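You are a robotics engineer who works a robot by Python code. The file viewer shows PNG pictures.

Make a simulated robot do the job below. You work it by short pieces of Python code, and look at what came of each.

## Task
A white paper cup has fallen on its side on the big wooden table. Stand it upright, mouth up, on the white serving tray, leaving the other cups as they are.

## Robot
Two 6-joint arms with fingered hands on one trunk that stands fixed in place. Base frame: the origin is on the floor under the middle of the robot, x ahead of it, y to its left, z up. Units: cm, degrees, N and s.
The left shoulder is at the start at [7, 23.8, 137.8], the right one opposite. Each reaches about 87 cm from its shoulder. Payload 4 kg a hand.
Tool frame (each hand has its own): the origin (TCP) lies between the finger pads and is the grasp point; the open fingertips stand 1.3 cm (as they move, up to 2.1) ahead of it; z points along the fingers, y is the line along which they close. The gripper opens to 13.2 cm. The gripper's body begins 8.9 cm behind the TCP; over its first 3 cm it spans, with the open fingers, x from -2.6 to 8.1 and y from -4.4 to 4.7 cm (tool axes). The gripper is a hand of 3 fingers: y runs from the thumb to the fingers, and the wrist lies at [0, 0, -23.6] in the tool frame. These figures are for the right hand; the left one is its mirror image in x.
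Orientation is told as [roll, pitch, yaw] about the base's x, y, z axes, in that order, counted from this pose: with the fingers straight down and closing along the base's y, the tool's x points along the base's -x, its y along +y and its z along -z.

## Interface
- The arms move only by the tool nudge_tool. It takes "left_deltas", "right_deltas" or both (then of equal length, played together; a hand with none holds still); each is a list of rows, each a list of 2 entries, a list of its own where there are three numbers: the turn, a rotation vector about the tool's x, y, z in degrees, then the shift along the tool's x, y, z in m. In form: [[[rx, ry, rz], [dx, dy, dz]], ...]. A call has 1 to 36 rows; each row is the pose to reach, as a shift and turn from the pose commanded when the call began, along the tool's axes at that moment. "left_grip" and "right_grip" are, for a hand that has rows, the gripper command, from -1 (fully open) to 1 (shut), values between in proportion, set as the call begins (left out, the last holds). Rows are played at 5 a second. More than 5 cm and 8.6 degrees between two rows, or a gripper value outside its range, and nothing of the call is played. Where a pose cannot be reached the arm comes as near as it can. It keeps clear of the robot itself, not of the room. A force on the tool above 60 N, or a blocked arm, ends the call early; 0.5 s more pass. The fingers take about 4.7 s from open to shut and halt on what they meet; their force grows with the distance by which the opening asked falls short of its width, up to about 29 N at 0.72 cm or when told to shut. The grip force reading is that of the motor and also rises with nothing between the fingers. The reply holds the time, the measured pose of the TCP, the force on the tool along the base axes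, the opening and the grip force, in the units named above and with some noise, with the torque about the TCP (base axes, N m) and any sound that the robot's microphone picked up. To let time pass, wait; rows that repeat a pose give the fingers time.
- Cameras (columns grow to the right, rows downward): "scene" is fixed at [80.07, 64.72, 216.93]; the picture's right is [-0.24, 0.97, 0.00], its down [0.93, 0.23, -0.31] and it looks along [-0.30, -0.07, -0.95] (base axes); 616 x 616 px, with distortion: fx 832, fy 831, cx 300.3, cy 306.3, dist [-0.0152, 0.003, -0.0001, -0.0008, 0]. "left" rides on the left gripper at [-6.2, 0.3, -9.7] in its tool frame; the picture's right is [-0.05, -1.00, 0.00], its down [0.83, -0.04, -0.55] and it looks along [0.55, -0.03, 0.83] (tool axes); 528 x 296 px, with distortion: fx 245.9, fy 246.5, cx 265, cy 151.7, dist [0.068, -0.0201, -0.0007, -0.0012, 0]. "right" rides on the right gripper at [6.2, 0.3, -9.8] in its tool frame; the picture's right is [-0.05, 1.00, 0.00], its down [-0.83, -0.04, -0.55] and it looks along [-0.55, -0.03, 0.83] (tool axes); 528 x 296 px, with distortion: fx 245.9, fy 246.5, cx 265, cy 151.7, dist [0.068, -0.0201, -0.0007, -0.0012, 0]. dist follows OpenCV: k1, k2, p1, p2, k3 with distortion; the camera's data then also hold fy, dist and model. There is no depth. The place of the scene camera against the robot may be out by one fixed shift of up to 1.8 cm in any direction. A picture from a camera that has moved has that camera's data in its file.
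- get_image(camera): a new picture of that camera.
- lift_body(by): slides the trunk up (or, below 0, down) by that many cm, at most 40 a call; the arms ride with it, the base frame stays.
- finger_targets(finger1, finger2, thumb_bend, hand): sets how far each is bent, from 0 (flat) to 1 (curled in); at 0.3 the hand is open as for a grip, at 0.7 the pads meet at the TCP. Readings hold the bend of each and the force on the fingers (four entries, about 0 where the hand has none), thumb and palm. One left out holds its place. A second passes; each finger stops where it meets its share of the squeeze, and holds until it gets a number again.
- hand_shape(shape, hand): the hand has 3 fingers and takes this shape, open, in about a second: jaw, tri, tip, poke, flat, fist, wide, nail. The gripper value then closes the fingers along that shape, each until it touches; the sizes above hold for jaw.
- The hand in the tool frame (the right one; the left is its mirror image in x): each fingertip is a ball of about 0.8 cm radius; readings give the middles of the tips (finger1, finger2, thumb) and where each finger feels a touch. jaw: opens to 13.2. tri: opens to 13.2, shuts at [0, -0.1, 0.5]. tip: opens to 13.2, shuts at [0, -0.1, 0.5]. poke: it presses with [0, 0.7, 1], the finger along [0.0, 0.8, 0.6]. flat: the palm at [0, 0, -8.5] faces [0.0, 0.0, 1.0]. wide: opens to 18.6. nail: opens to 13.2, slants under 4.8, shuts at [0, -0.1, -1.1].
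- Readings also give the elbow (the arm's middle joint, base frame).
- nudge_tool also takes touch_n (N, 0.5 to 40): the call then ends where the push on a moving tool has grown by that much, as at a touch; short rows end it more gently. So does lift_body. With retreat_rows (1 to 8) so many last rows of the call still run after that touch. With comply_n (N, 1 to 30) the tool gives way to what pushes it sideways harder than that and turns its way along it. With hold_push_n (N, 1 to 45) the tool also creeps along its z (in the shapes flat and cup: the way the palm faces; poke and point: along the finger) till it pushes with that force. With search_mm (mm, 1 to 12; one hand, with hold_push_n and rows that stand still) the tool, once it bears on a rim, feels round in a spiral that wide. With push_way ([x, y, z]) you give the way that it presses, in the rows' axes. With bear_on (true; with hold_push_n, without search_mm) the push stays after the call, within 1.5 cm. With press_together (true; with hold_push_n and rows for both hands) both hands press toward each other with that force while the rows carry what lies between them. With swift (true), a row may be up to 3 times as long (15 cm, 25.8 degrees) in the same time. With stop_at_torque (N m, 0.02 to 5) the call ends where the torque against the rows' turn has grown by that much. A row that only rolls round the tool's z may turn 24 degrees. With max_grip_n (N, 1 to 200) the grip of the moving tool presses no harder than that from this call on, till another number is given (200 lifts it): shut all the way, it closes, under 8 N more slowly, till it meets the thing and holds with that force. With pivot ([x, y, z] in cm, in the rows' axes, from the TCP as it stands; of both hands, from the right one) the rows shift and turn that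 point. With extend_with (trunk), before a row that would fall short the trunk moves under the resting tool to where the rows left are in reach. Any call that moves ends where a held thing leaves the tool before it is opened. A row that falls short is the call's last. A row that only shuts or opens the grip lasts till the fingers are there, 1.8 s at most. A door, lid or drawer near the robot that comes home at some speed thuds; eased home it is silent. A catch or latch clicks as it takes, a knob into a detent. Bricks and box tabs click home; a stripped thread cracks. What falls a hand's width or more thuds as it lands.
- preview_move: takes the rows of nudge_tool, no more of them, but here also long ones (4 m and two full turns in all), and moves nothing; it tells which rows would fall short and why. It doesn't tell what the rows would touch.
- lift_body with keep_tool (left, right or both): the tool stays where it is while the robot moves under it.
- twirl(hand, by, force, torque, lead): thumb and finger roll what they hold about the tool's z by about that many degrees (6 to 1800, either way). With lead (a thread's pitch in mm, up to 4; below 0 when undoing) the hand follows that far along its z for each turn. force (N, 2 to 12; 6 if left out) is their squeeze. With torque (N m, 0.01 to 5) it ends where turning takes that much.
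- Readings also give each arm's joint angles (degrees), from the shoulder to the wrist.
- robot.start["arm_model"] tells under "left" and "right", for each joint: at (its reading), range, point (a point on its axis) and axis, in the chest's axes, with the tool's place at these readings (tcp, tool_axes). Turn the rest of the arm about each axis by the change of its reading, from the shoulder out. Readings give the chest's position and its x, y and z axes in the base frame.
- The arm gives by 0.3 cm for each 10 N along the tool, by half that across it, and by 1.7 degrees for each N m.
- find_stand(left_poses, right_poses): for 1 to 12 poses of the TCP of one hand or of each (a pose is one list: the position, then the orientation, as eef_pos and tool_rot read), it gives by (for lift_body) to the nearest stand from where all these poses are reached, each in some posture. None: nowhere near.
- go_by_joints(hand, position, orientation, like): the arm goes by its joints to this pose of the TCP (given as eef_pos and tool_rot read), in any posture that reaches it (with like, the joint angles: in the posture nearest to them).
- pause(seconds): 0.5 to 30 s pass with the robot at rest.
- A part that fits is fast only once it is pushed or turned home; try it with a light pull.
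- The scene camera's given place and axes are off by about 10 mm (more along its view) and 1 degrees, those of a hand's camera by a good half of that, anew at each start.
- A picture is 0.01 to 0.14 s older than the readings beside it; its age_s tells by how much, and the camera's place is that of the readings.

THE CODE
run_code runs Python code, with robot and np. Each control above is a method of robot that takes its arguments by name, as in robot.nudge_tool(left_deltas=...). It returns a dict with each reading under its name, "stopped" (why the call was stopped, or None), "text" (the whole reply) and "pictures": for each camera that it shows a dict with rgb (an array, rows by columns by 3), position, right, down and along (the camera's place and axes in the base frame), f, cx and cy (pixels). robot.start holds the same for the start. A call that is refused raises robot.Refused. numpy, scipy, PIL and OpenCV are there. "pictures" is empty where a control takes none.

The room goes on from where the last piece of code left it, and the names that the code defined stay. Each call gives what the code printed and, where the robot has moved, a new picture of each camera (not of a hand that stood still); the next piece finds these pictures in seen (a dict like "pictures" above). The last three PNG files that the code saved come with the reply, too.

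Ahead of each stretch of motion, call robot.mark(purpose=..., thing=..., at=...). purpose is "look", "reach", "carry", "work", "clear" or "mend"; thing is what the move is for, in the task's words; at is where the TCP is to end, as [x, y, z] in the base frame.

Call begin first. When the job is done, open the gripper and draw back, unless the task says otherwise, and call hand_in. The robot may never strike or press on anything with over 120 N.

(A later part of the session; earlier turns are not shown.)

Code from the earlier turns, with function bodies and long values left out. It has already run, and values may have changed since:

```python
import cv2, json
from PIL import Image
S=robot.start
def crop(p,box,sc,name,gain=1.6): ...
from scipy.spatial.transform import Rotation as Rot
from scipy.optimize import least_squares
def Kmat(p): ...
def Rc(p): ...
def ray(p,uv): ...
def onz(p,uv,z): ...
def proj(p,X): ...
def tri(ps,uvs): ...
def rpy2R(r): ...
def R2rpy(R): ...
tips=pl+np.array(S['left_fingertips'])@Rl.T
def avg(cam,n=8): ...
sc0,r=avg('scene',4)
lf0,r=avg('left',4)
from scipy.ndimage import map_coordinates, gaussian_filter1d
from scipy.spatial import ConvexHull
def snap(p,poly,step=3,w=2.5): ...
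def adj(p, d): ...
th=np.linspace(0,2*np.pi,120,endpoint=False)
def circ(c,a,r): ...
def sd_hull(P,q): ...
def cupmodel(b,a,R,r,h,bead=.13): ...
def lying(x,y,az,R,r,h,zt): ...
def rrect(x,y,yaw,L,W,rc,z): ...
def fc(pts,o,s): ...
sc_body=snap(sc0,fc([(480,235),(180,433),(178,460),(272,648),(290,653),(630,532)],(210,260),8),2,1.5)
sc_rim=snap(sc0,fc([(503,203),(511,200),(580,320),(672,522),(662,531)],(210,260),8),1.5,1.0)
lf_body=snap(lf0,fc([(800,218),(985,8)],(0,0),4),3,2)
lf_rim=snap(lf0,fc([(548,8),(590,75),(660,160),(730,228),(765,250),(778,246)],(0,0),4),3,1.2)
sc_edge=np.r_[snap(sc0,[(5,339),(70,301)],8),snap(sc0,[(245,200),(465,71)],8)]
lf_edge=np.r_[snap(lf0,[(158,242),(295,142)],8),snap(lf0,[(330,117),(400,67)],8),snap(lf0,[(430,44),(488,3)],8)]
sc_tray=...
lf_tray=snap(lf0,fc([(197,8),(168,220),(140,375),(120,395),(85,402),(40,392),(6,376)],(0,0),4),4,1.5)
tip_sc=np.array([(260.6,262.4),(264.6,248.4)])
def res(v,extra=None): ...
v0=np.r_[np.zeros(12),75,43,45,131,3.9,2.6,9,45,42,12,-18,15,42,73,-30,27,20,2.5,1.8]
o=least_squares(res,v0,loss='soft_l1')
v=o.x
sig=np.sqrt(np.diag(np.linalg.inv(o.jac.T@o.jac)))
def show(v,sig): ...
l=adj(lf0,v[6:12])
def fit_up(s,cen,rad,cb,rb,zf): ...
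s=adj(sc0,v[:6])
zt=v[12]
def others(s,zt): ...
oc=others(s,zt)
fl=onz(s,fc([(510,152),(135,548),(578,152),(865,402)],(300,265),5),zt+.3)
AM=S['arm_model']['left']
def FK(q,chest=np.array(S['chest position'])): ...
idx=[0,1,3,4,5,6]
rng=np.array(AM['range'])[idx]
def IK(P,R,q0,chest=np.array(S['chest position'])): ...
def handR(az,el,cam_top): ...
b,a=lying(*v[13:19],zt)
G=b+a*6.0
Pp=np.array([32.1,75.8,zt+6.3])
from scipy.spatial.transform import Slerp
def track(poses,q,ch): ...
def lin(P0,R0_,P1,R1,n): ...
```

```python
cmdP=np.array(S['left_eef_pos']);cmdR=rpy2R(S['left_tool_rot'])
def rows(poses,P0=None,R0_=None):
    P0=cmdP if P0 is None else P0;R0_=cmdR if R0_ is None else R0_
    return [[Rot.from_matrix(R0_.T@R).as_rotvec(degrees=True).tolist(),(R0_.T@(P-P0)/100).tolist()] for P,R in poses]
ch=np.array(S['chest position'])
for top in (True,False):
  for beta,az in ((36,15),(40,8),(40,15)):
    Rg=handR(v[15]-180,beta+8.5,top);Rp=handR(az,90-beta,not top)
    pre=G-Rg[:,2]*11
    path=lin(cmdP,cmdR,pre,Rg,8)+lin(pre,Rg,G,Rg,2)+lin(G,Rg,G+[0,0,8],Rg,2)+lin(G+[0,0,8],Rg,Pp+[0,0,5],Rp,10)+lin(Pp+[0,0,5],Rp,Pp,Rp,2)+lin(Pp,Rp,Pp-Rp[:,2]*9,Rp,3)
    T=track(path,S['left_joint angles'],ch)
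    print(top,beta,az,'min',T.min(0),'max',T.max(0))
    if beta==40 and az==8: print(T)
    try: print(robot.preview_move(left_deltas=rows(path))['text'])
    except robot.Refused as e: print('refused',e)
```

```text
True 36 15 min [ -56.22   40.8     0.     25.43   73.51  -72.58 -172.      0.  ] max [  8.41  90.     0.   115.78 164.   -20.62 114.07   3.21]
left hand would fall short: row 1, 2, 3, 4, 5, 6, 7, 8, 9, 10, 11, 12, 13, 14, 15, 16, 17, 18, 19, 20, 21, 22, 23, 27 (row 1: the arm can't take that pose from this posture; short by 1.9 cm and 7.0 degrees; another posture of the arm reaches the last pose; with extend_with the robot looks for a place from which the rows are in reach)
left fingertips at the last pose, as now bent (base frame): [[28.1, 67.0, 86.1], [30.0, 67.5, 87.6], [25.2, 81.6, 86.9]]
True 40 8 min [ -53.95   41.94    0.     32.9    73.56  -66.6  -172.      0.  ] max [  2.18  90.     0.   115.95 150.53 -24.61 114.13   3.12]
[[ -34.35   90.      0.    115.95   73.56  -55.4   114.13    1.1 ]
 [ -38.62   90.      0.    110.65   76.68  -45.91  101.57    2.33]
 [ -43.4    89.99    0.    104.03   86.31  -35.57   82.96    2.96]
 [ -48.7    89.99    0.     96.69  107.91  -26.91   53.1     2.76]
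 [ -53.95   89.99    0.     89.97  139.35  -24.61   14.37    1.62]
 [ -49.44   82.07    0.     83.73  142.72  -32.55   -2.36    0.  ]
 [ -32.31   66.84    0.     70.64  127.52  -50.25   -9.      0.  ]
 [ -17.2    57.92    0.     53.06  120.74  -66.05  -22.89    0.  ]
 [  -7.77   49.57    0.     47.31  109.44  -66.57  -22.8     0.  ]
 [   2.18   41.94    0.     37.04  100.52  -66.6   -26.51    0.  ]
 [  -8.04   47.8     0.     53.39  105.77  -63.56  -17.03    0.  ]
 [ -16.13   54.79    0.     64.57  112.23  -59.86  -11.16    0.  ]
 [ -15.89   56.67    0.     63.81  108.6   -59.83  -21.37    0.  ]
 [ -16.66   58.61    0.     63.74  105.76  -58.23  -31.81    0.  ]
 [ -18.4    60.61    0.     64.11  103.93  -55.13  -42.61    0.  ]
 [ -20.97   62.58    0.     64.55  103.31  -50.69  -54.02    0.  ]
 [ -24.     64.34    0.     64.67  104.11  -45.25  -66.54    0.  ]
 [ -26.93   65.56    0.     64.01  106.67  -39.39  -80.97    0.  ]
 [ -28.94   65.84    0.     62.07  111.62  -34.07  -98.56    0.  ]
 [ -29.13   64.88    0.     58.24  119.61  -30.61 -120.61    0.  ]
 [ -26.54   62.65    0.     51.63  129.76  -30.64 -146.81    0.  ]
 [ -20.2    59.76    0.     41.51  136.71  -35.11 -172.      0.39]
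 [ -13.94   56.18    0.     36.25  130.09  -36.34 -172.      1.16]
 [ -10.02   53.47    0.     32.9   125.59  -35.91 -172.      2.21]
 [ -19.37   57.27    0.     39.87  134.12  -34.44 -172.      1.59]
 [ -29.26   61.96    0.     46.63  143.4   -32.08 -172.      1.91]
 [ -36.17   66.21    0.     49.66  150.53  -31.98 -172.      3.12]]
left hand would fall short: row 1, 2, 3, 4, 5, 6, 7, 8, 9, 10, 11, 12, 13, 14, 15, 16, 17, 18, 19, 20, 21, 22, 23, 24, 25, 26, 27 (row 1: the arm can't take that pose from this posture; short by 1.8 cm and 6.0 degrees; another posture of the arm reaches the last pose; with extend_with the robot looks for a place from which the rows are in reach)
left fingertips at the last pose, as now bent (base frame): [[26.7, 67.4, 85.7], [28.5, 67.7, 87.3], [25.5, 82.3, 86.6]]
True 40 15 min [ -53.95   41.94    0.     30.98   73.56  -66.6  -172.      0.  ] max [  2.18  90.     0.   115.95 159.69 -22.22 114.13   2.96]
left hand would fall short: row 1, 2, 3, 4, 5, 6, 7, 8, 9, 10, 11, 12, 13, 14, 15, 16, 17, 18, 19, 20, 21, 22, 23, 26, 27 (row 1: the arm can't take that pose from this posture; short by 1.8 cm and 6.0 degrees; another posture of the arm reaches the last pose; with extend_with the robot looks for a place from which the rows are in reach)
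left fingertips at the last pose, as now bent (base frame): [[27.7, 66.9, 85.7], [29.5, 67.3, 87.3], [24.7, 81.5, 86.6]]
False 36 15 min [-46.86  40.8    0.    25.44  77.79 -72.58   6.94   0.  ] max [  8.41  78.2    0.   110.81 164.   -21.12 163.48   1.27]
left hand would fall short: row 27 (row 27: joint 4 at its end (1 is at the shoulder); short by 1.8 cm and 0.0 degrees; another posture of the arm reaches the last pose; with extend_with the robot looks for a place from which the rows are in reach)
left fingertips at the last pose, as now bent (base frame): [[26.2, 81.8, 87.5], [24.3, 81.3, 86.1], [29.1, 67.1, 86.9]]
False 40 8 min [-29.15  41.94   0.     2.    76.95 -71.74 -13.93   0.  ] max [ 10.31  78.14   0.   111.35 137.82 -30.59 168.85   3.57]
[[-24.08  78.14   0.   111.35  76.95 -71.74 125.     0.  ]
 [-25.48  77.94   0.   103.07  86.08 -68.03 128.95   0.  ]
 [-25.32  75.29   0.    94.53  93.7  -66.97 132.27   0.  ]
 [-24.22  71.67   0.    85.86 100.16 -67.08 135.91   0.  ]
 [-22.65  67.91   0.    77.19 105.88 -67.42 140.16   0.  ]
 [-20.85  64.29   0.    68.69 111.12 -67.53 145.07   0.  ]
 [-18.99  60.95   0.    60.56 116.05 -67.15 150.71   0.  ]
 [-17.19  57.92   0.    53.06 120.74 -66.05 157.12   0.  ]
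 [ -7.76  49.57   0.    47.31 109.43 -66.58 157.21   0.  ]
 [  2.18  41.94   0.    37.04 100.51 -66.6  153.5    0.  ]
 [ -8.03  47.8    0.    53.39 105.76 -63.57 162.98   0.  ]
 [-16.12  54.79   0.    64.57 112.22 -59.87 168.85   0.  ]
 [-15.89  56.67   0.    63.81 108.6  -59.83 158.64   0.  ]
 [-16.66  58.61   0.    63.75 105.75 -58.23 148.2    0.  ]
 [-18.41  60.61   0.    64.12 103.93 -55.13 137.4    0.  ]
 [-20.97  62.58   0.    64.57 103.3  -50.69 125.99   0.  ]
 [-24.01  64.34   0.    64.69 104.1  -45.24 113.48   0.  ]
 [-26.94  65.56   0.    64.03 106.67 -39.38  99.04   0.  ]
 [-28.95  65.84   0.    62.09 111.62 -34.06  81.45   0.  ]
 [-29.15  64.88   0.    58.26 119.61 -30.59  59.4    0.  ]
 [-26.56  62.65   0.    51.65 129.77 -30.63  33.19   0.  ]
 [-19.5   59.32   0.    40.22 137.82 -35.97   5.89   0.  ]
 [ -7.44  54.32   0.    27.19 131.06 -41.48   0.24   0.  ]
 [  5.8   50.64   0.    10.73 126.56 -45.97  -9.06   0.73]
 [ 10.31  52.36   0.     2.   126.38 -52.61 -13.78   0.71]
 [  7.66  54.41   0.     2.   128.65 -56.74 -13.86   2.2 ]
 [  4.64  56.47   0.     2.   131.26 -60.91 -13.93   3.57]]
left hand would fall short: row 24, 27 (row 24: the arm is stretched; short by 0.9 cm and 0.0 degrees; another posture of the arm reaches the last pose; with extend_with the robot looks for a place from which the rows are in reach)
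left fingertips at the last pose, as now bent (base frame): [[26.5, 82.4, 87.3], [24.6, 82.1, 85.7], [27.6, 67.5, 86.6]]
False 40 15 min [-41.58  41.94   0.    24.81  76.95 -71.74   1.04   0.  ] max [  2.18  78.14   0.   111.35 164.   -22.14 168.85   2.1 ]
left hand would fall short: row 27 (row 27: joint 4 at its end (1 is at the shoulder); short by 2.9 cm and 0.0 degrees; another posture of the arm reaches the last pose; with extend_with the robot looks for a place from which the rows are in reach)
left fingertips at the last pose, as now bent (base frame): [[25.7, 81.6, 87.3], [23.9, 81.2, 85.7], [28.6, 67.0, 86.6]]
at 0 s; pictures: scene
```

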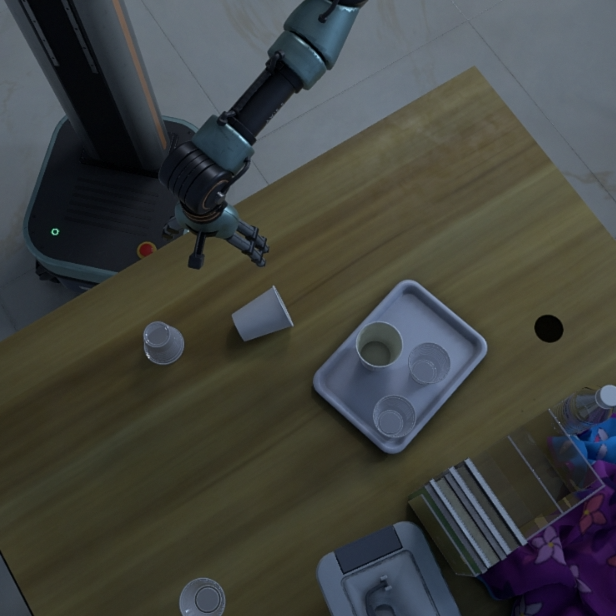

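```python
beta=36
def grasp_pose(v,along=5.4):
    b,a=lying(*v[13:19],v[12]);tilt=np.degrees(np.arcsin(a[2]))
    Rg=handR(v[15]-180,beta+tilt,False);return b+a*along-.5*Rg[:,2],Rg
G,Rg=grasp_pose(v)
ah=np.array([a[0],a[1],0]);ah/=np.linalg.norm(ah)
pre=G+ah*8.5+[0,0,6.0]
def ease(n):
    t=np.linspace(0,1,n+1)[1:];return .35*t+.65*(3*t*t-2*t**3)
def smooth(P0,R0_,P1,R1,n,ctrl=None):
    sl=Slerp([0,1],Rot.from_matrix([R0_,R1]));C=(P0+P1)/2 if ctrl is None else np.array(ctrl)
    return [((1-t)**2*P0+2*t*(1-t)*C+t*t*P1,sl(min(t,1)).as_matrix()) for t in ease(n)]
def steps(path):
    pp=[(cmdP,cmdR)]+path
    return max(np.linalg.norm(x[0]-y[0]) for x,y in zip(pp,pp[1:])),max(np.degrees(Rot.from_matrix(x[1].T@y[1]).magnitude()) for x,y in zip(pp,pp[1:]))
path=smooth(cmdP,cmdR,pre,Rg,22,ctrl=(cmdP+pre)/2+[0,1,1])
print(G,pre,steps(path))
cp=np.concatenate([circ(b+a*h,a,v[17]+(v[16]-v[17])*h/v[18]) for h in np.linspace(0,v[18],10)])
hp=np.array([[x,y,z] for x,y in((1.2,7.4),(-1.2,7.4),(0,-7.5)) for z in(.5,-2,-4)]+[[-6.9,0,-10.8]])
for P,R in path[::3]:
    W=P+hp@R.T;print(P,round(np.linalg.norm(W[:,None]-cp,axis=2).min(),1),round(W[:,2].min(),1))
print(robot.preview_move(left_deltas=rows(path))['text'])
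```

```text
[38.02 50.58 77.3 ] [32.85 57.32 83.3 ] (np.float64(1.2667512666925795), np.float64(7.921319958904683))
[34.91 42.65 97.69] 15.7 97.0
[34.7  44.33 96.39] 13.7 95.1
[34.39 46.71 94.42] 11.6 92.3
[34.03 49.41 91.99] 10.3 89.4
[33.65 52.08 89.34] 9.6 86.6
[33.3  54.45 86.77] 7.3 84.5
[33.02 56.26 84.63] 6.5 83.0
[32.85 57.32 83.3 ] 6.9 82.1
every row is in reach
left fingertips at the last pose, as now bent (base frame): [[26.6, 53.1, 82.3], [27.6, 51.7, 84.0], [38.9, 61.5, 83.2]]
at 0 s; pictures: scene
```

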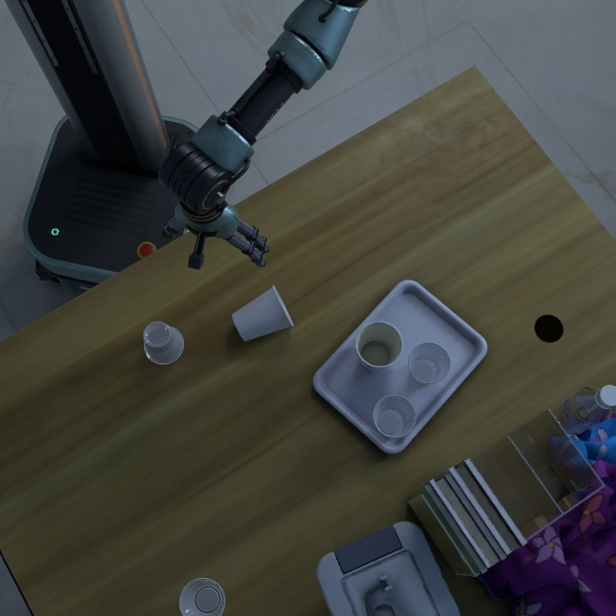

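```python
def go(path,**kw):
    global cmdP,cmdR
    r=robot.nudge_tool(left_deltas=rows(path),**kw)
    if r['stopped'] is None: cmdP,cmdR=path[-1]
    else: cmdP,cmdR=np.array(r['left_eef_pos']),rpy2R(r['left_tool_rot'])
    print('\n'.join(x for x in r['text'].split('\n') if not x.startswith('right')));print('stopped',r['stopped'],'aim',path[-1][0],R2rpy(path[-1][1]))
    return r
robot.mark(purpose='reach',thing='fallen white paper cup',at=G.tolist())
r1=go(path,left_grip=-0.8)
sc1,_=avg('scene',3);lf1,_=avg('left',3)
crop(lf1,(0,0,528,296),3,'a.png',1.5)
crop(sc1,(220,170,420,370),5,'b.png',1.8)
```

```text
clock: 5.5
left_eef_pos: [32.57, 57.04, 83.59]
left_tool_rot: [-0.2, 45.4, 127.2]
left_contact_force: [0.3, 0.5, 0.5]
left_moment: [-0.03, 0.0, -0.02]
left_opening: 11.73
left_gripper_force: 0.0
left_shape: jaw
left_bend: [0.34, 0.34, 0.34]
left_finger forces: [0.0, 0.0, 0.0, 0.1, 0.1, 0.0]
left_fingertips: [[-1.25, 6.8, 0.45], [1.18, 6.7, 0.49], [0.06, -6.83, 0.41]]
left_joint angles: [-9.5, 53.7, 0.0, 40.8, 119.2, -73.2, 149.1]
left_elbow: [7.14, 49.7, 118.67]
left joints allow a turn about the tool's z of: [320.0, -20.0]
trunk travel left (down, up): [-82.3, 11.7]
chest position: [0.22, 0.11, 137.73]
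chest axes: [[1.0, 0.0, -0.0014], [0.0, 1.0, -0.0013], [0.0014, 0.0013, 1.0]]
stopped None aim [32.85 57.32 83.3 ] [  0.    45.47 127.45]
at 5 s; pictures: scene, left, a.png, b.png
```

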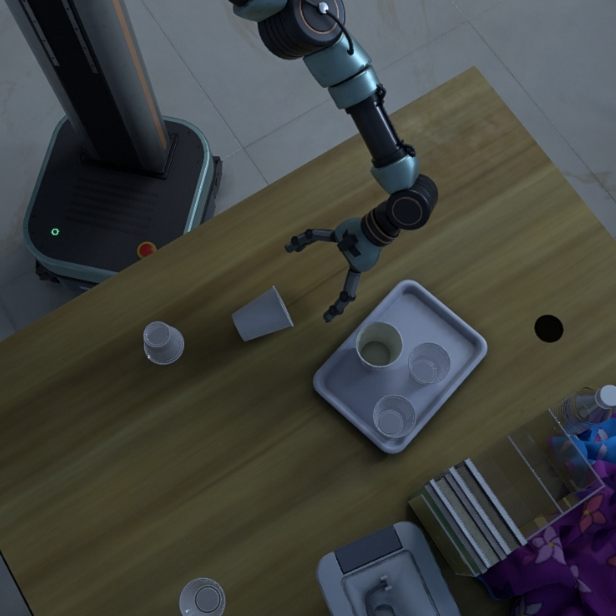

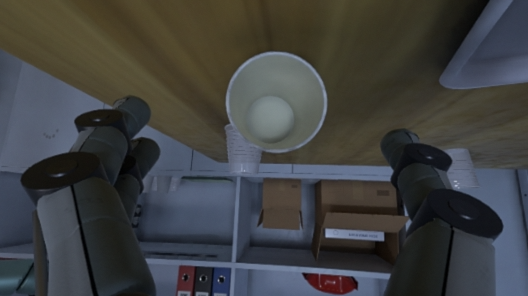

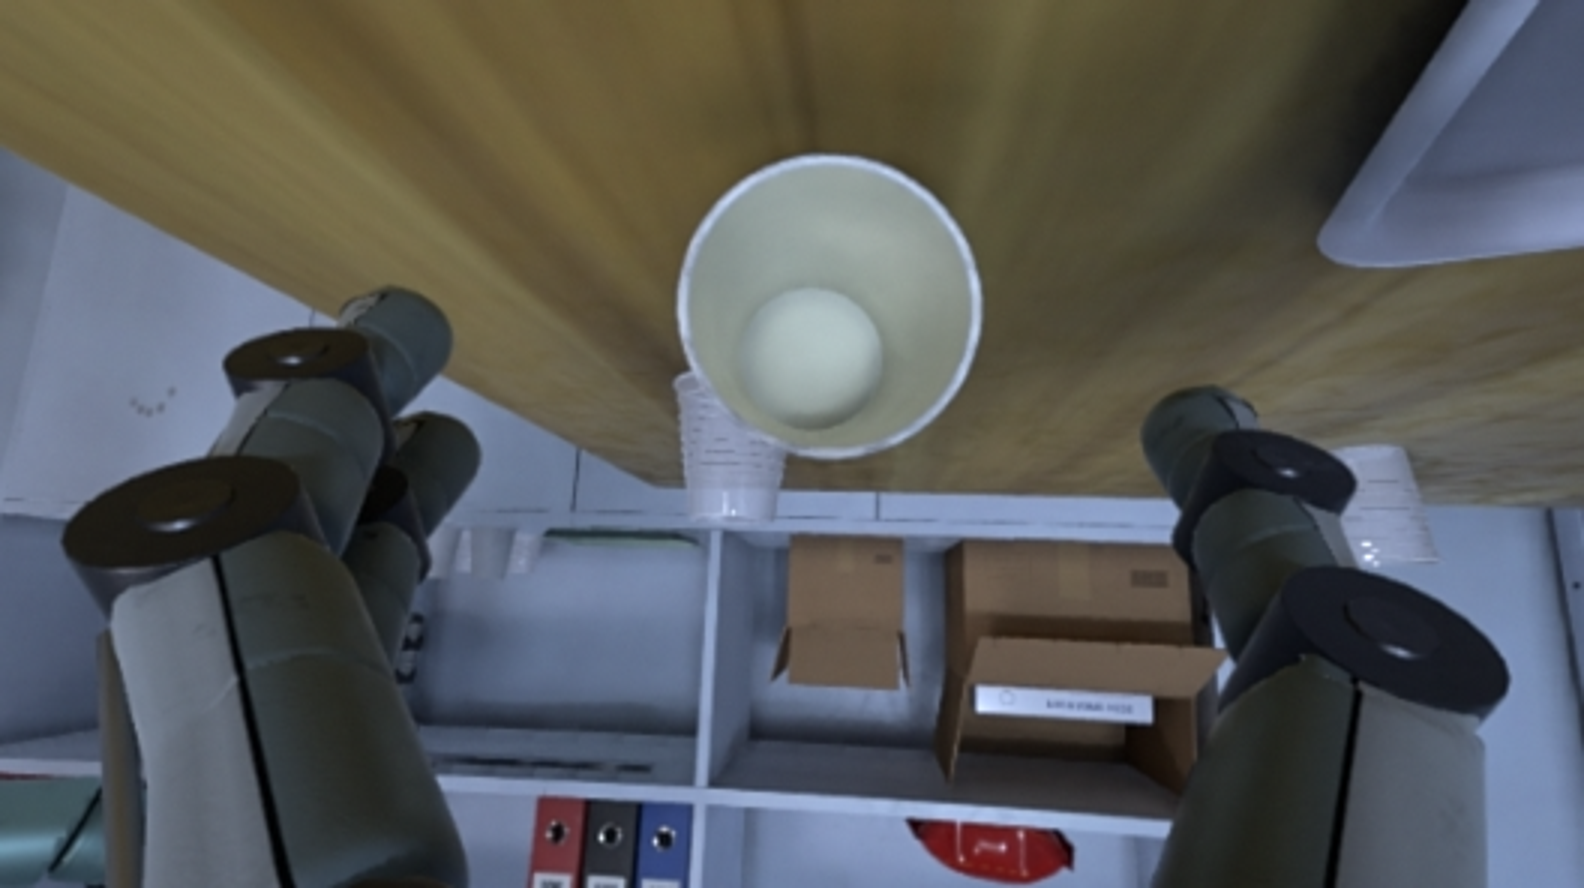

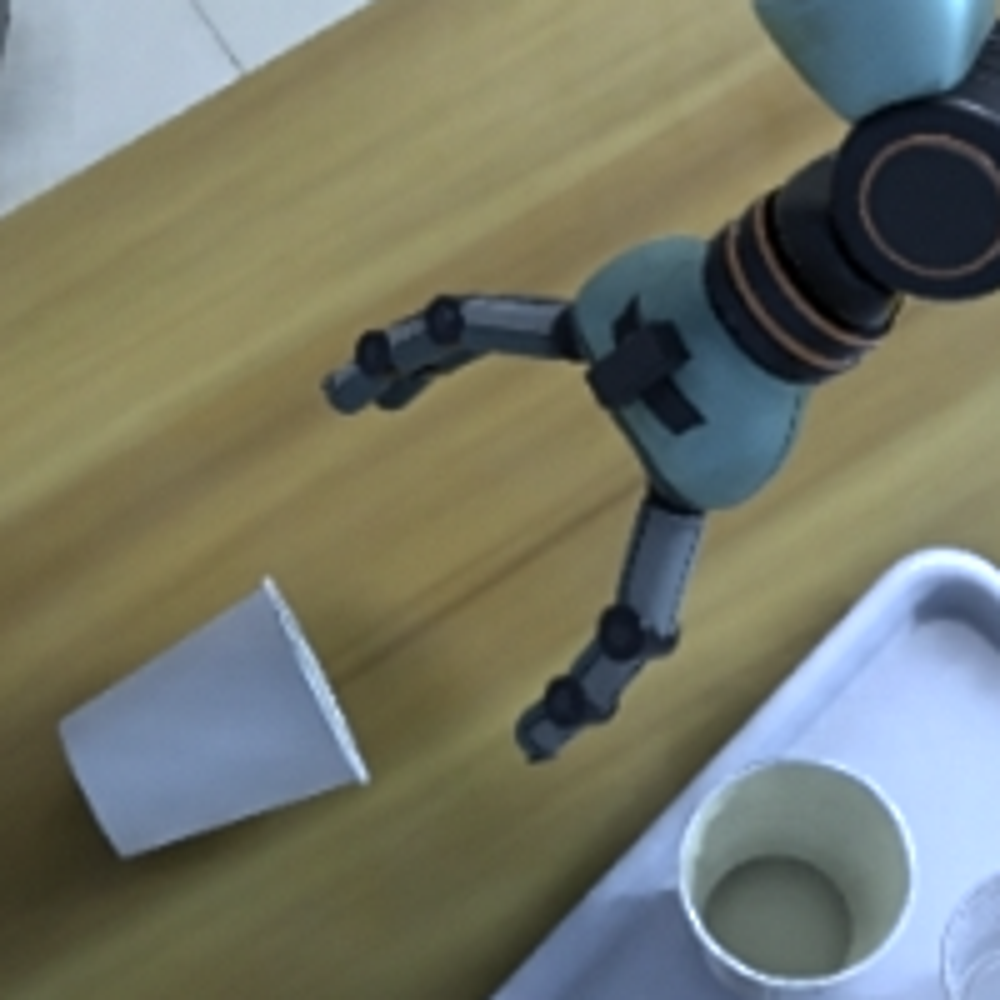

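```python
cmdP=np.array(r1['left_eef_pos']);cmdR=rpy2R(r1['left_tool_rot'])
tips1=cmdP+np.array(r1['left_fingertips'])@cmdR.T
t=np.linspace(0,2*np.pi,40)
l1_rim=snap(lf1,fc(np.c_[830+153*np.cos(t),307+154*np.sin(t)],(0,0),3),5,1.0)
l1_bot=snap(lf1,fc(np.c_[811+70*np.cos(t),358+71*np.sin(t)],(0,0),3),3,1.5)
l1_edge=np.r_[snap(lf1,fc([(10,152),(300,303)],(0,0),3),8),snap(lf1,fc([(460,385),(640,479)],(0,0),3),8)]
l1_tray=snap(lf1,fc([(1466,5),(1320,232)],(0,0),3),5,1.5)
l1_tray2=snap(lf1,fc([(1322,254),(1345,266),(1400,268),(1575,250)],(0,0),3),5,1.5)
tip_sc1=fc([(345,391),(538,737)],(220,170),5)
print(proj(adj(sc0,v[:6]),tips1[1:]),tip_sc1)
def extra(v):
    s=adj(sc0,v[:6]);l=adj(lf1,v[6:12]);zt=v[12]
    b,a=lying(*v[13:19],zt);body,rim=cupmodel(b,a,*v[16:19])
    n=np.array([np.cos(np.radians(v[19])),np.sin(np.radians(v[19]))])
    T=rrect(*v[24:30],zt+v[30])
    return [sd_hull(proj(l,rim),l1_rim)/.8,sd_hull(proj(l,circ(b+a*v[31],a,v[32])),l1_bot)/1.5,[(v[31]-.5)/.3,(v[32]-v[17]+.05)/.1],
      (onz(l,l1_edge,zt)[:,:2]@n-v[20])/.4,sd_hull(T[:,:2],onz(l,l1_tray2,zt+v[30])[:,:2])/.6,sd_hull(T[:,:2],onz(l,l1_tray,zt+v[30]-.2)[:,:2])/.4,(proj(s,tips1[1:])-tip_sc1).ravel()/.8]
o=least_squares(res,np.r_[v,.5,2.6],loss='soft_l1',args=(extra,));v2=o.x
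sig=np.sqrt(np.diag(np.linalg.inv(o.jac.T@o.jac)));show(v2,sig);print(v2[31:],o.cost,len(o.fun),o.fun[:20],o.fun[-4:])
print(grasp_pose(v2)[0],G)
```

```text
[[287.56 248.83]
 [325.37 316.4 ]] [[288.5 247.7]
 [327.1 316.9]]
scene [ 0.09 -2.36  1.36 -0.7   0.56  1.13] [0.88 0.54 1.03 0.23 0.35 0.29]
left [-0.54  0.53 -1.12 -0.44  0.61 -0.04] [0.15 0.17 0.22 0.16 0.36 0.2 ]
zt [75.56] [0.15]
cup [ 42.01  45.77 127.61   3.92   2.62   9.19] [0.1  0.07 0.4  0.04 0.03 0.08]
edge [45.23 40.96] [0.3  0.13]
led [15.35 -9.94 28.74] [0.8  1.21 1.98]
tray [ 41.94  74.4  -29.89  26.6   19.55   2.67   1.6 ] [0.19 0.17 0.38 0.2  0.15 0.14 0.09]
[1.11 2.56] 40.56585036652484 582 [ 0.08 -1.96  0.85 -0.88  0.7   1.41 -1.35  1.32 -2.8  -0.89  1.23 -0.08  2.62  0.42  2.15 -0.02 -0.04  0.24 -0.    0.32] [ 2.87  0.73  2.81 -0.24]
[38.53 50.29 79.28] [38.02 50.58 77.3 ]
at 5 s; pictures: none, as the robot has not moved
```

```python
tp1=[snap(lf1,fc(q,(0,0),3),2,1.2) for q in ([(395,286),(420,293),(442,313),(453,340),(447,365)],[(425,411),(450,416),(472,432),(482,455),(477,477)],[(1215,386),(1185,388),(1158,402),(1143,422),(1142,448)])]
tp0=[snap(lf0,fc([(460,376),(495,383),(528,406),(546,440),(544,470)],(0,0),4),2,1.2),snap(lf0,fc([(525,546),(555,553),(577,572),(586,595)],(0,0),4),2,1.2),snap(lf0,fc([(620,494),(575,500),(535,522),(513,555),(511,590)],(290,30),5),2,1.2)]
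def raydist(p,q,X):
    d=ray(p,q);w=X-p['position'];return np.linalg.norm(w-d*(d@w)[:,None],axis=1)
def extra2(v):
    r=extra(v)
    for p,tp,T in((lf0,tp0,tips),(lf1,tp1,tips1)):
        l=adj(p,v[6:12])
        for q,X in zip(tp,T): r.append((raydist(l,q,X)-v[33])/.12)
    r.append([(v[33]-.85)/.1]);return r
def res2(v):
    r=res(v,extra2);r[8]*=.4;r[12:16]*=.4;return r
o=least_squares(res2,np.r_[v2,.85],loss='soft_l1');v3=o.x
sig=np.sqrt(np.diag(np.linalg.inv(o.jac.T@o.jac)));show(v3,sig);print(v3[31:],o.cost,len(o.fun),o.fun[:20])
def over(p,sets,name,box=None,k=3,gain=1.5):
    box=box or (0,0,p['rgb'].shape[1],p['rgb'].shape[0])
    crop(p,box,k,name,gain);im=np.array(Image.open(name))
    for uv in sets:
        for u in uv: cv2.circle(im,tuple(int(round(x)) for x in (u-box[:2]+.5)*k),1,(255,0,0),-1)
    Image.fromarray(im).save(name)
l=adj(lf1,v3[6:12]);b,a=lying(*v3[13:19],v3[12])
over(lf1,[proj(l,circ(b+a*v3[18],a,v3[16])),proj(l,circ(b+a*v3[31],a,v3[32])),proj(l,rrect(*v3[24:30],v3[12]+v3[30])[42:])]+[proj(l,circ(X,(X-l['position'])/np.linalg.norm(X-l['position']),v3[33])[::3]) for X in tips1],'a.png')
print(grasp_pose(v3)[0])
```

```text
scene [-1.04 -2.04  0.3  -0.74  0.94  1.49] [0.96 0.55 0.59 0.22 0.38 0.17]
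left [-0.28  0.09 -1.06 -0.57  0.31  0.28] [0.05 0.06 0.1  0.13 0.16 0.12]
zt [75.] [0.06]
cup [ 42.33  45.57 127.23   3.98   2.63   9.28] [0.06 0.05 0.25 0.02 0.03 0.06]
edge [44.85 40.84] [0.17 0.08]
led [15.15 -9.93 28.33] [0.68 1.25 1.93]
tray [ 42.46  74.48 -30.28  26.9   19.77   2.72   1.68] [0.09 0.11 0.26 0.14 0.11 0.14 0.07]
[0.92 2.61 0.84] 52.2984188731981 683 [-0.87 -1.7   0.19 -0.92  1.18  1.86 -0.7   0.22 -1.06 -1.14  0.62  0.56  1.72 -0.7   1.47 -0.84  0.02 -0.11  0.   -0.14]
[38.88 50.11 78.74]
at 5 s; pictures: a.png
```

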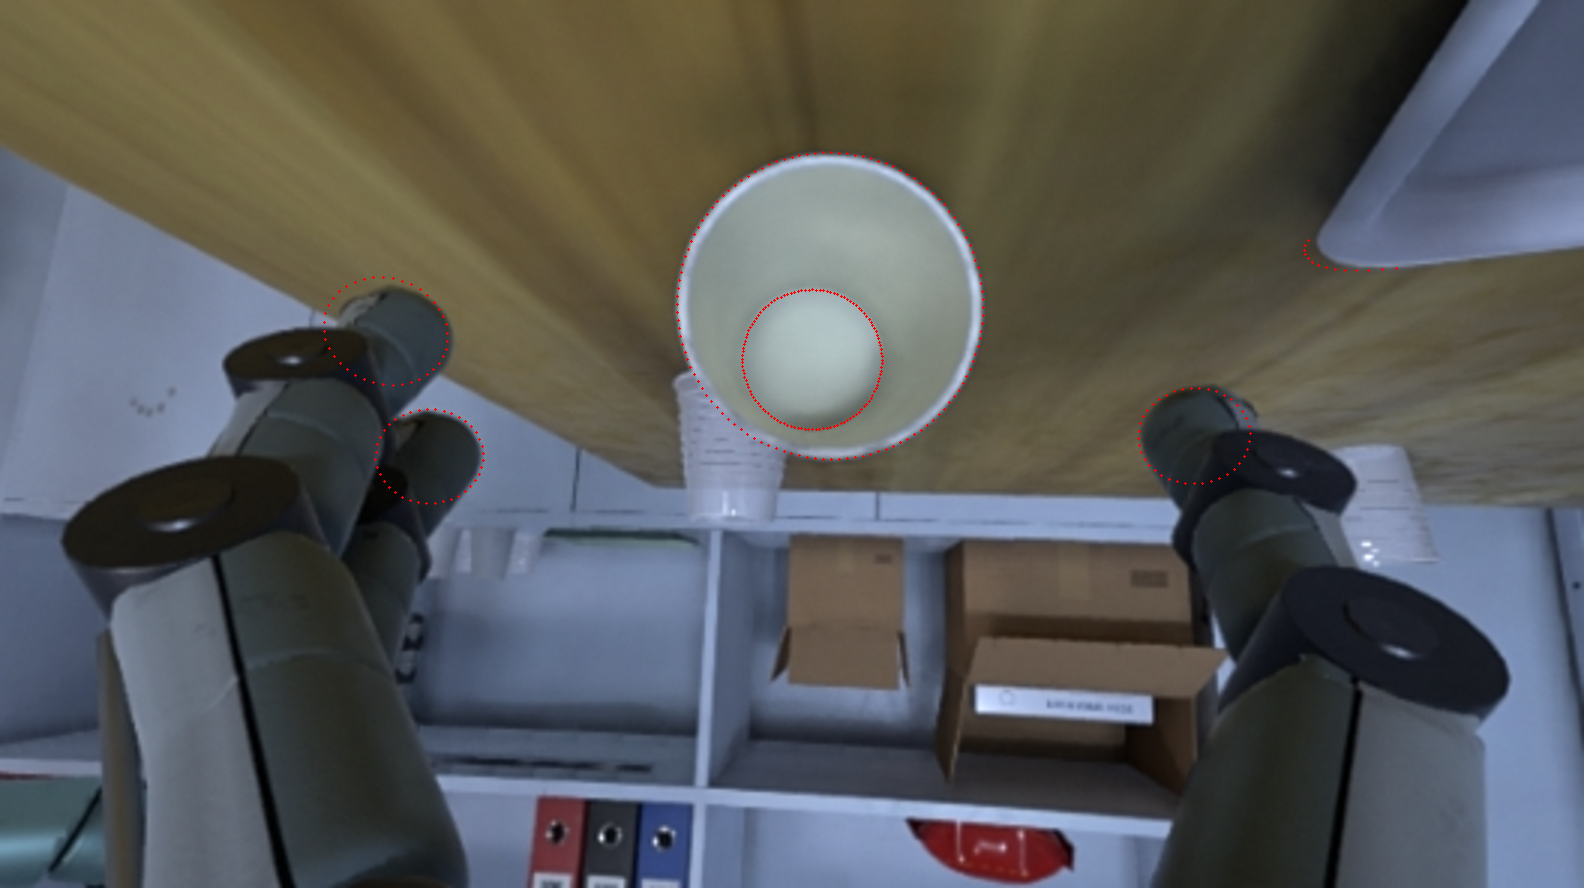

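```python
v=v3;zt=v[12]
b,a=lying(*v[13:19],zt)
_,Rg=grasp_pose(v);G=b+a*5.4-1.0*Rg[:,2]
path=smooth(cmdP,cmdR,G,Rg,9);print(steps(path))
robot.mark(purpose='reach',thing='fallen white paper cup',at=G.tolist())
r2=go(path,left_grip=-0.6)
sc2,_=avg('scene',3);lf2,_=avg('left',3)
l=adj(lf2,v[6:12])
over(lf2,[proj(l,circ(b+a*v[18],a,v[16])),proj(l,circ(b+a*v[31],a,v[32]))],'a.png')
crop(sc2,(210,220,370,380),6,'b.png',1.8)
```

```text
(np.float64(1.4790783127472256), np.float64(0.04273896019514282))
clock: 7.6
left_eef_pos: [38.85, 50.45, 79.07]
left_tool_rot: [0.3, 45.8, 127.5]
left_contact_force: [-0.4, -0.1, 0.6]
left_moment: [-0.02, 0.0, 0.01]
left_opening: 10.38
left_gripper_force: 0.0
left_shape: jaw
left_bend: [0.38, 0.38, 0.39]
left_finger forces: [0.0, 0.0, 0.0, 0.0, 0.1, 0.1]
left_fingertips: [[-1.24, 6.04, 0.49], [1.17, 5.98, 0.59], [-0.07, -6.11, 0.52]]
left_joint angles: [1.2, 43.3, 0.0, 39.1, 105.5, -69.1, 153.4]
left_elbow: [10.45, 45.81, 114.63]
left joints allow a turn about the tool's z of: [320.0, -20.0]
trunk travel left (down, up): [-82.3, 11.7]
chest position: [0.25, 0.08, 137.73]
chest axes: [[1.0, 0.0, -0.0017], [0.0, 1.0, -0.0011], [0.0017, 0.0011, 1.0]]
stopped None aim [38.66 50.39 79.09] [  0.    45.63 127.23]
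at 8 s; pictures: scene, left, a.png, b.png
```

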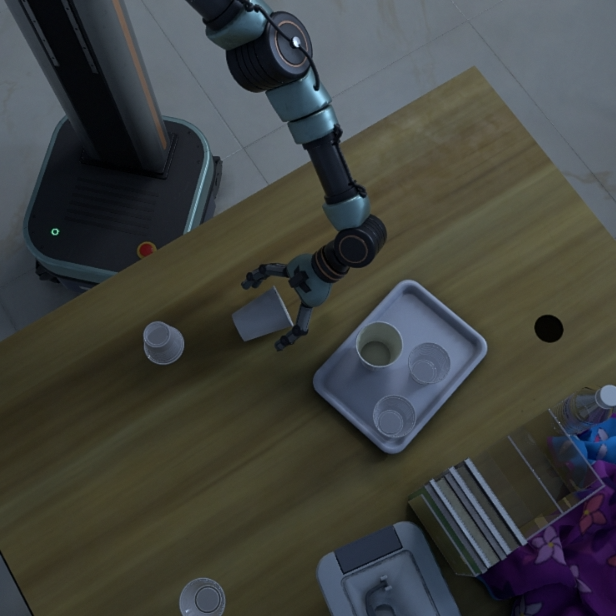

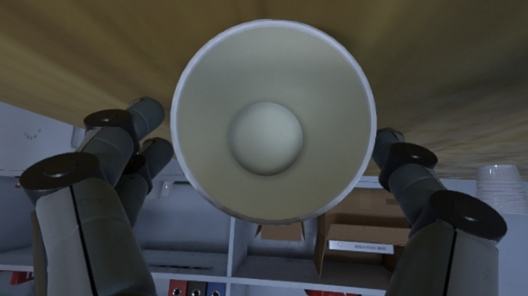

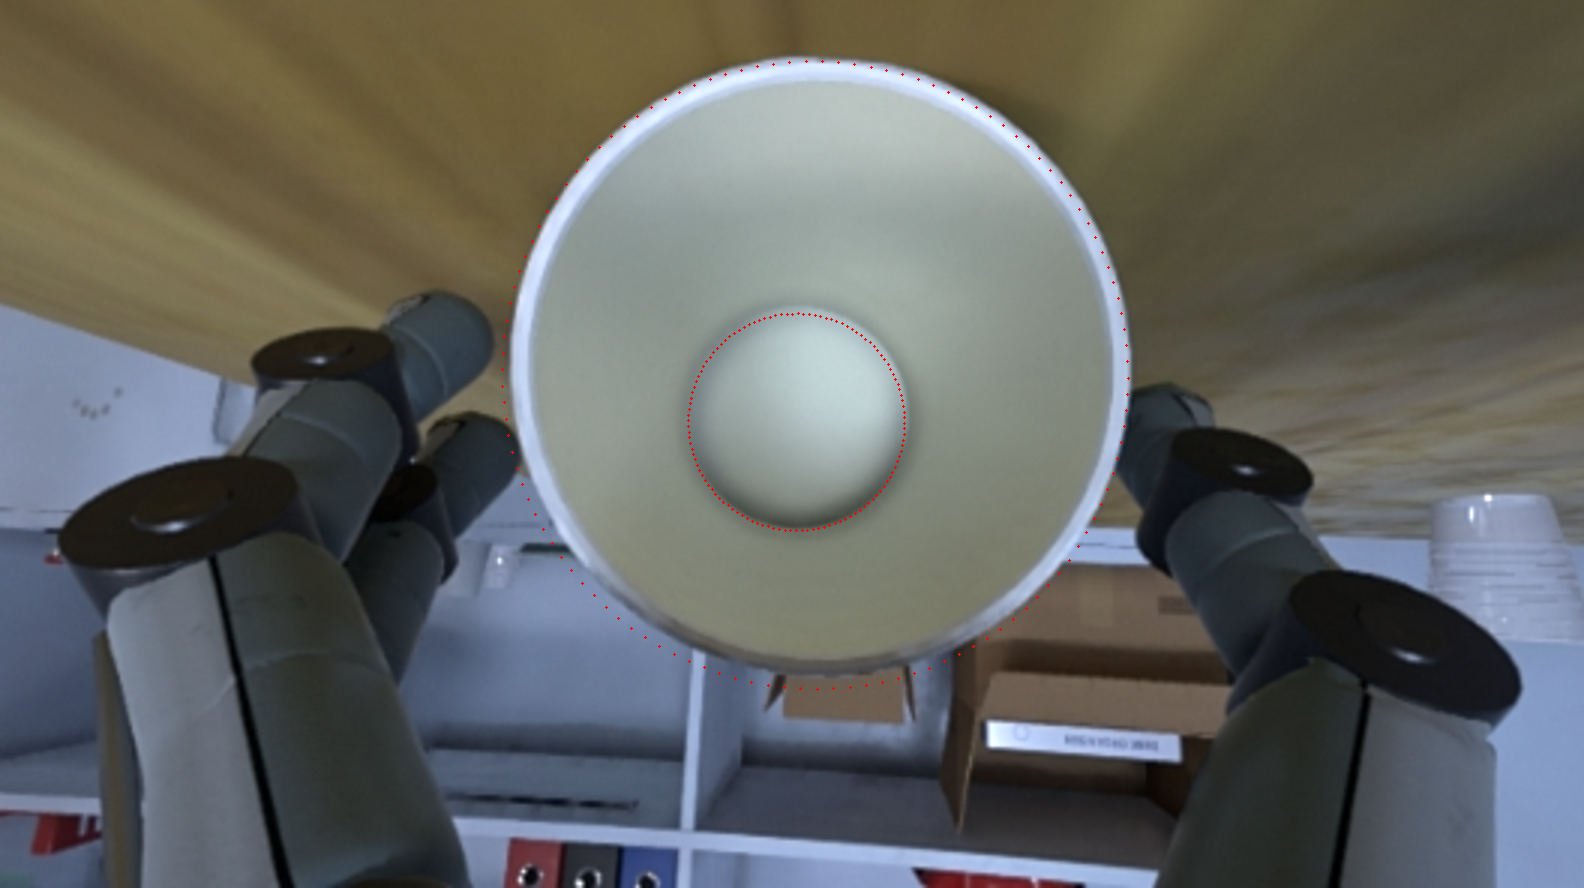

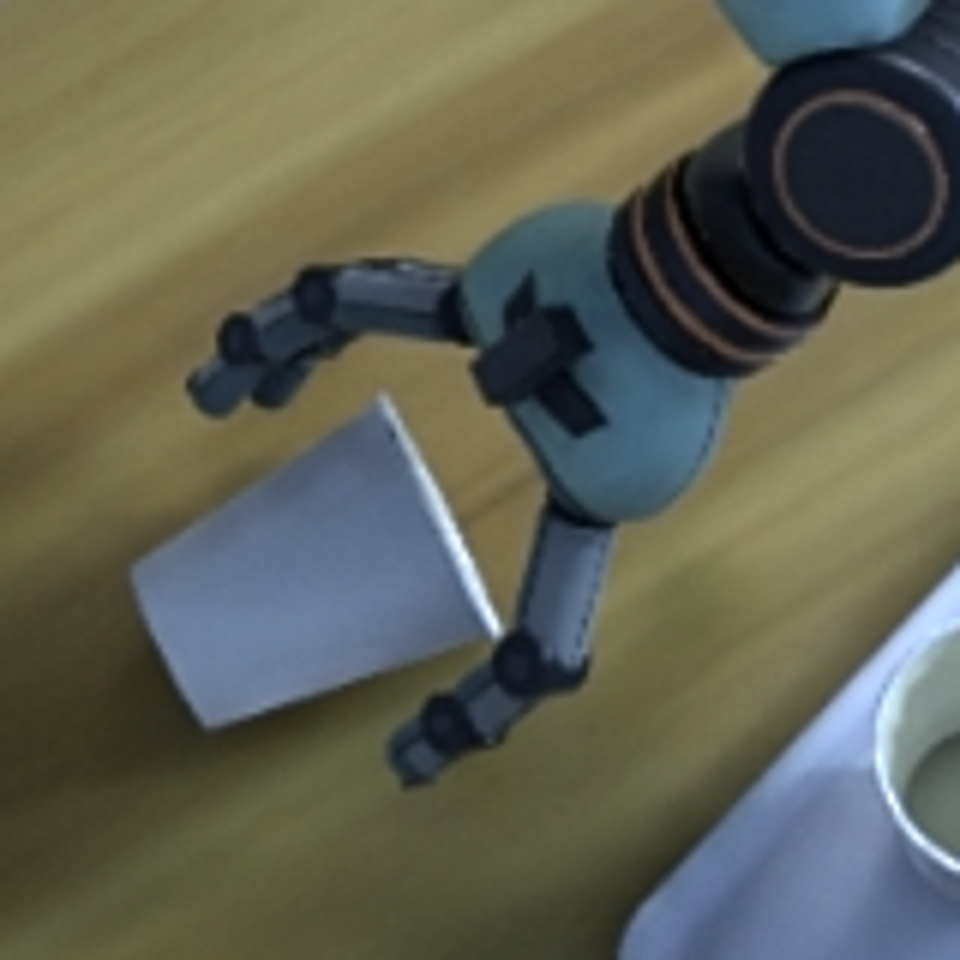

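```python
G2=cmdP+cmdR@np.array([0,-.12,.5])
robot.mark(purpose='reach',thing='fallen white paper cup',at=G2.tolist())
r3=go([(G2,cmdR),(G2,cmdR)],left_grip=1.0,max_grip_n=4)
```

```text
clock: 8.4
left_eef_pos: [39.13, 50.27, 78.7]
left_tool_rot: [0.4, 45.8, 127.6]
left_contact_force: [0.2, 0.1, 0.0]
left_moment: [-0.02, -0.01, 0.01]
left_opening: 9.12
left_gripper_force: 0.1
left_shape: jaw
left_bend: [0.45, 0.43, 0.41]
left_finger forces: [0.1, 0.1, 0.0, 0.1, 0.0, 0.1]
left_fingertips: [[-1.19, 4.97, 0.48], [1.21, 5.34, 0.47], [-0.01, -5.51, 0.48]]
left_joint angles: [2.8, 42.6, 0.0, 37.2, 104.4, -69.4, 152.6]
left_elbow: [11.22, 45.34, 114.18]
left joints allow a turn about the tool's z of: [320.0, -20.0]
trunk travel left (down, up): [-82.3, 11.7]
chest position: [0.23, 0.09, 137.73]
chest axes: [[1.0, 0.0, -0.0015], [0.0, 1.0, -0.0011], [0.0015, 0.0011, 1.0]]
stopped None aim [38.98 50.18 78.74] [  0.    45.63 127.23]
at 8 s; pictures: scene, left
```

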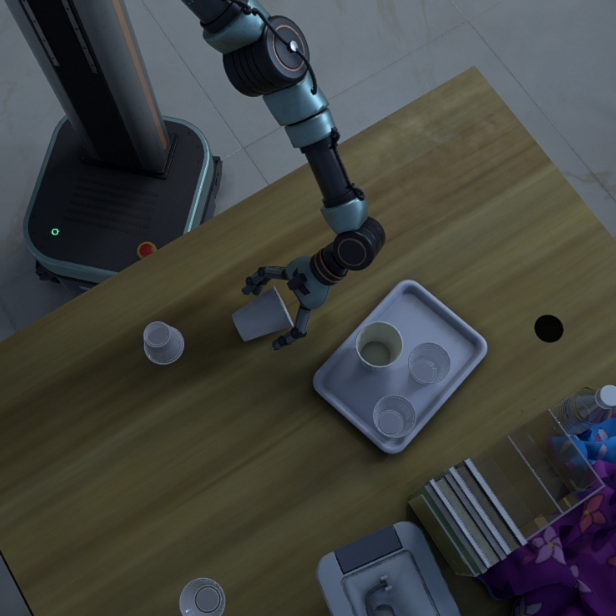

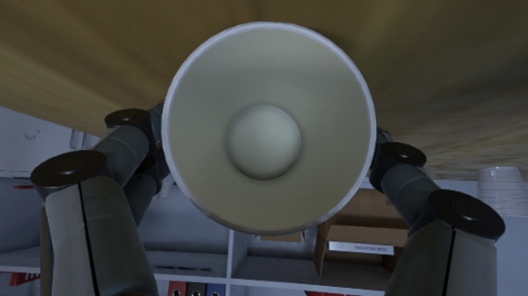

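```python
def pr(r): print('\n'.join(x for x in r['text'].split('\n') if not x.startswith('right')))
r4=robot.pause(seconds=0.6);pr(r4)
sc3,_=avg('scene',2);lf3,_=avg('left',2)
crop(lf3,(0,0,528,296),3,'a.png',1.5)
crop(sc3,(210,220,370,380),6,'b.png',1.8)
```

```text
clock: 9.8
left_eef_pos: [39.13, 50.28, 78.71]
left_tool_rot: [0.4, 45.8, 127.6]
left_contact_force: [0.6, 0.5, -0.2]
left_mean force: [-0.22, 0.18, -0.11]
left_moment: [0.0, 0.01, 0.02]
left_opening: 6.48
left_gripper_force: 2.1
left_shape: jaw
left_bend: [0.53, 0.54, 0.48]
left_finger forces: [0.1, 0.5, 0.0, 0.1, 0.7, 0.0]
left_fingertips: [[-1.16, 3.7, 0.62], [1.17, 3.36, 0.61], [-0.05, -4.62, 0.46]]
left_touch: [-, [0.81, 2.66, 0.6], [-0.15, -3.75, 0.32]]
left_joint angles: [2.8, 42.6, 0.0, 37.2, 104.4, -69.4, 152.6]
left_elbow: [11.22, 45.34, 114.18]
trunk travel left (down, up): [-82.3, 11.7]
chest position: [0.24, 0.08, 137.73]
chest axes: [[1.0, 0.0, -0.0016], [0.0, 1.0, -0.0011], [0.0016, 0.0011, 1.0]]
at 10 s; pictures: scene, left, a.png, b.png
```

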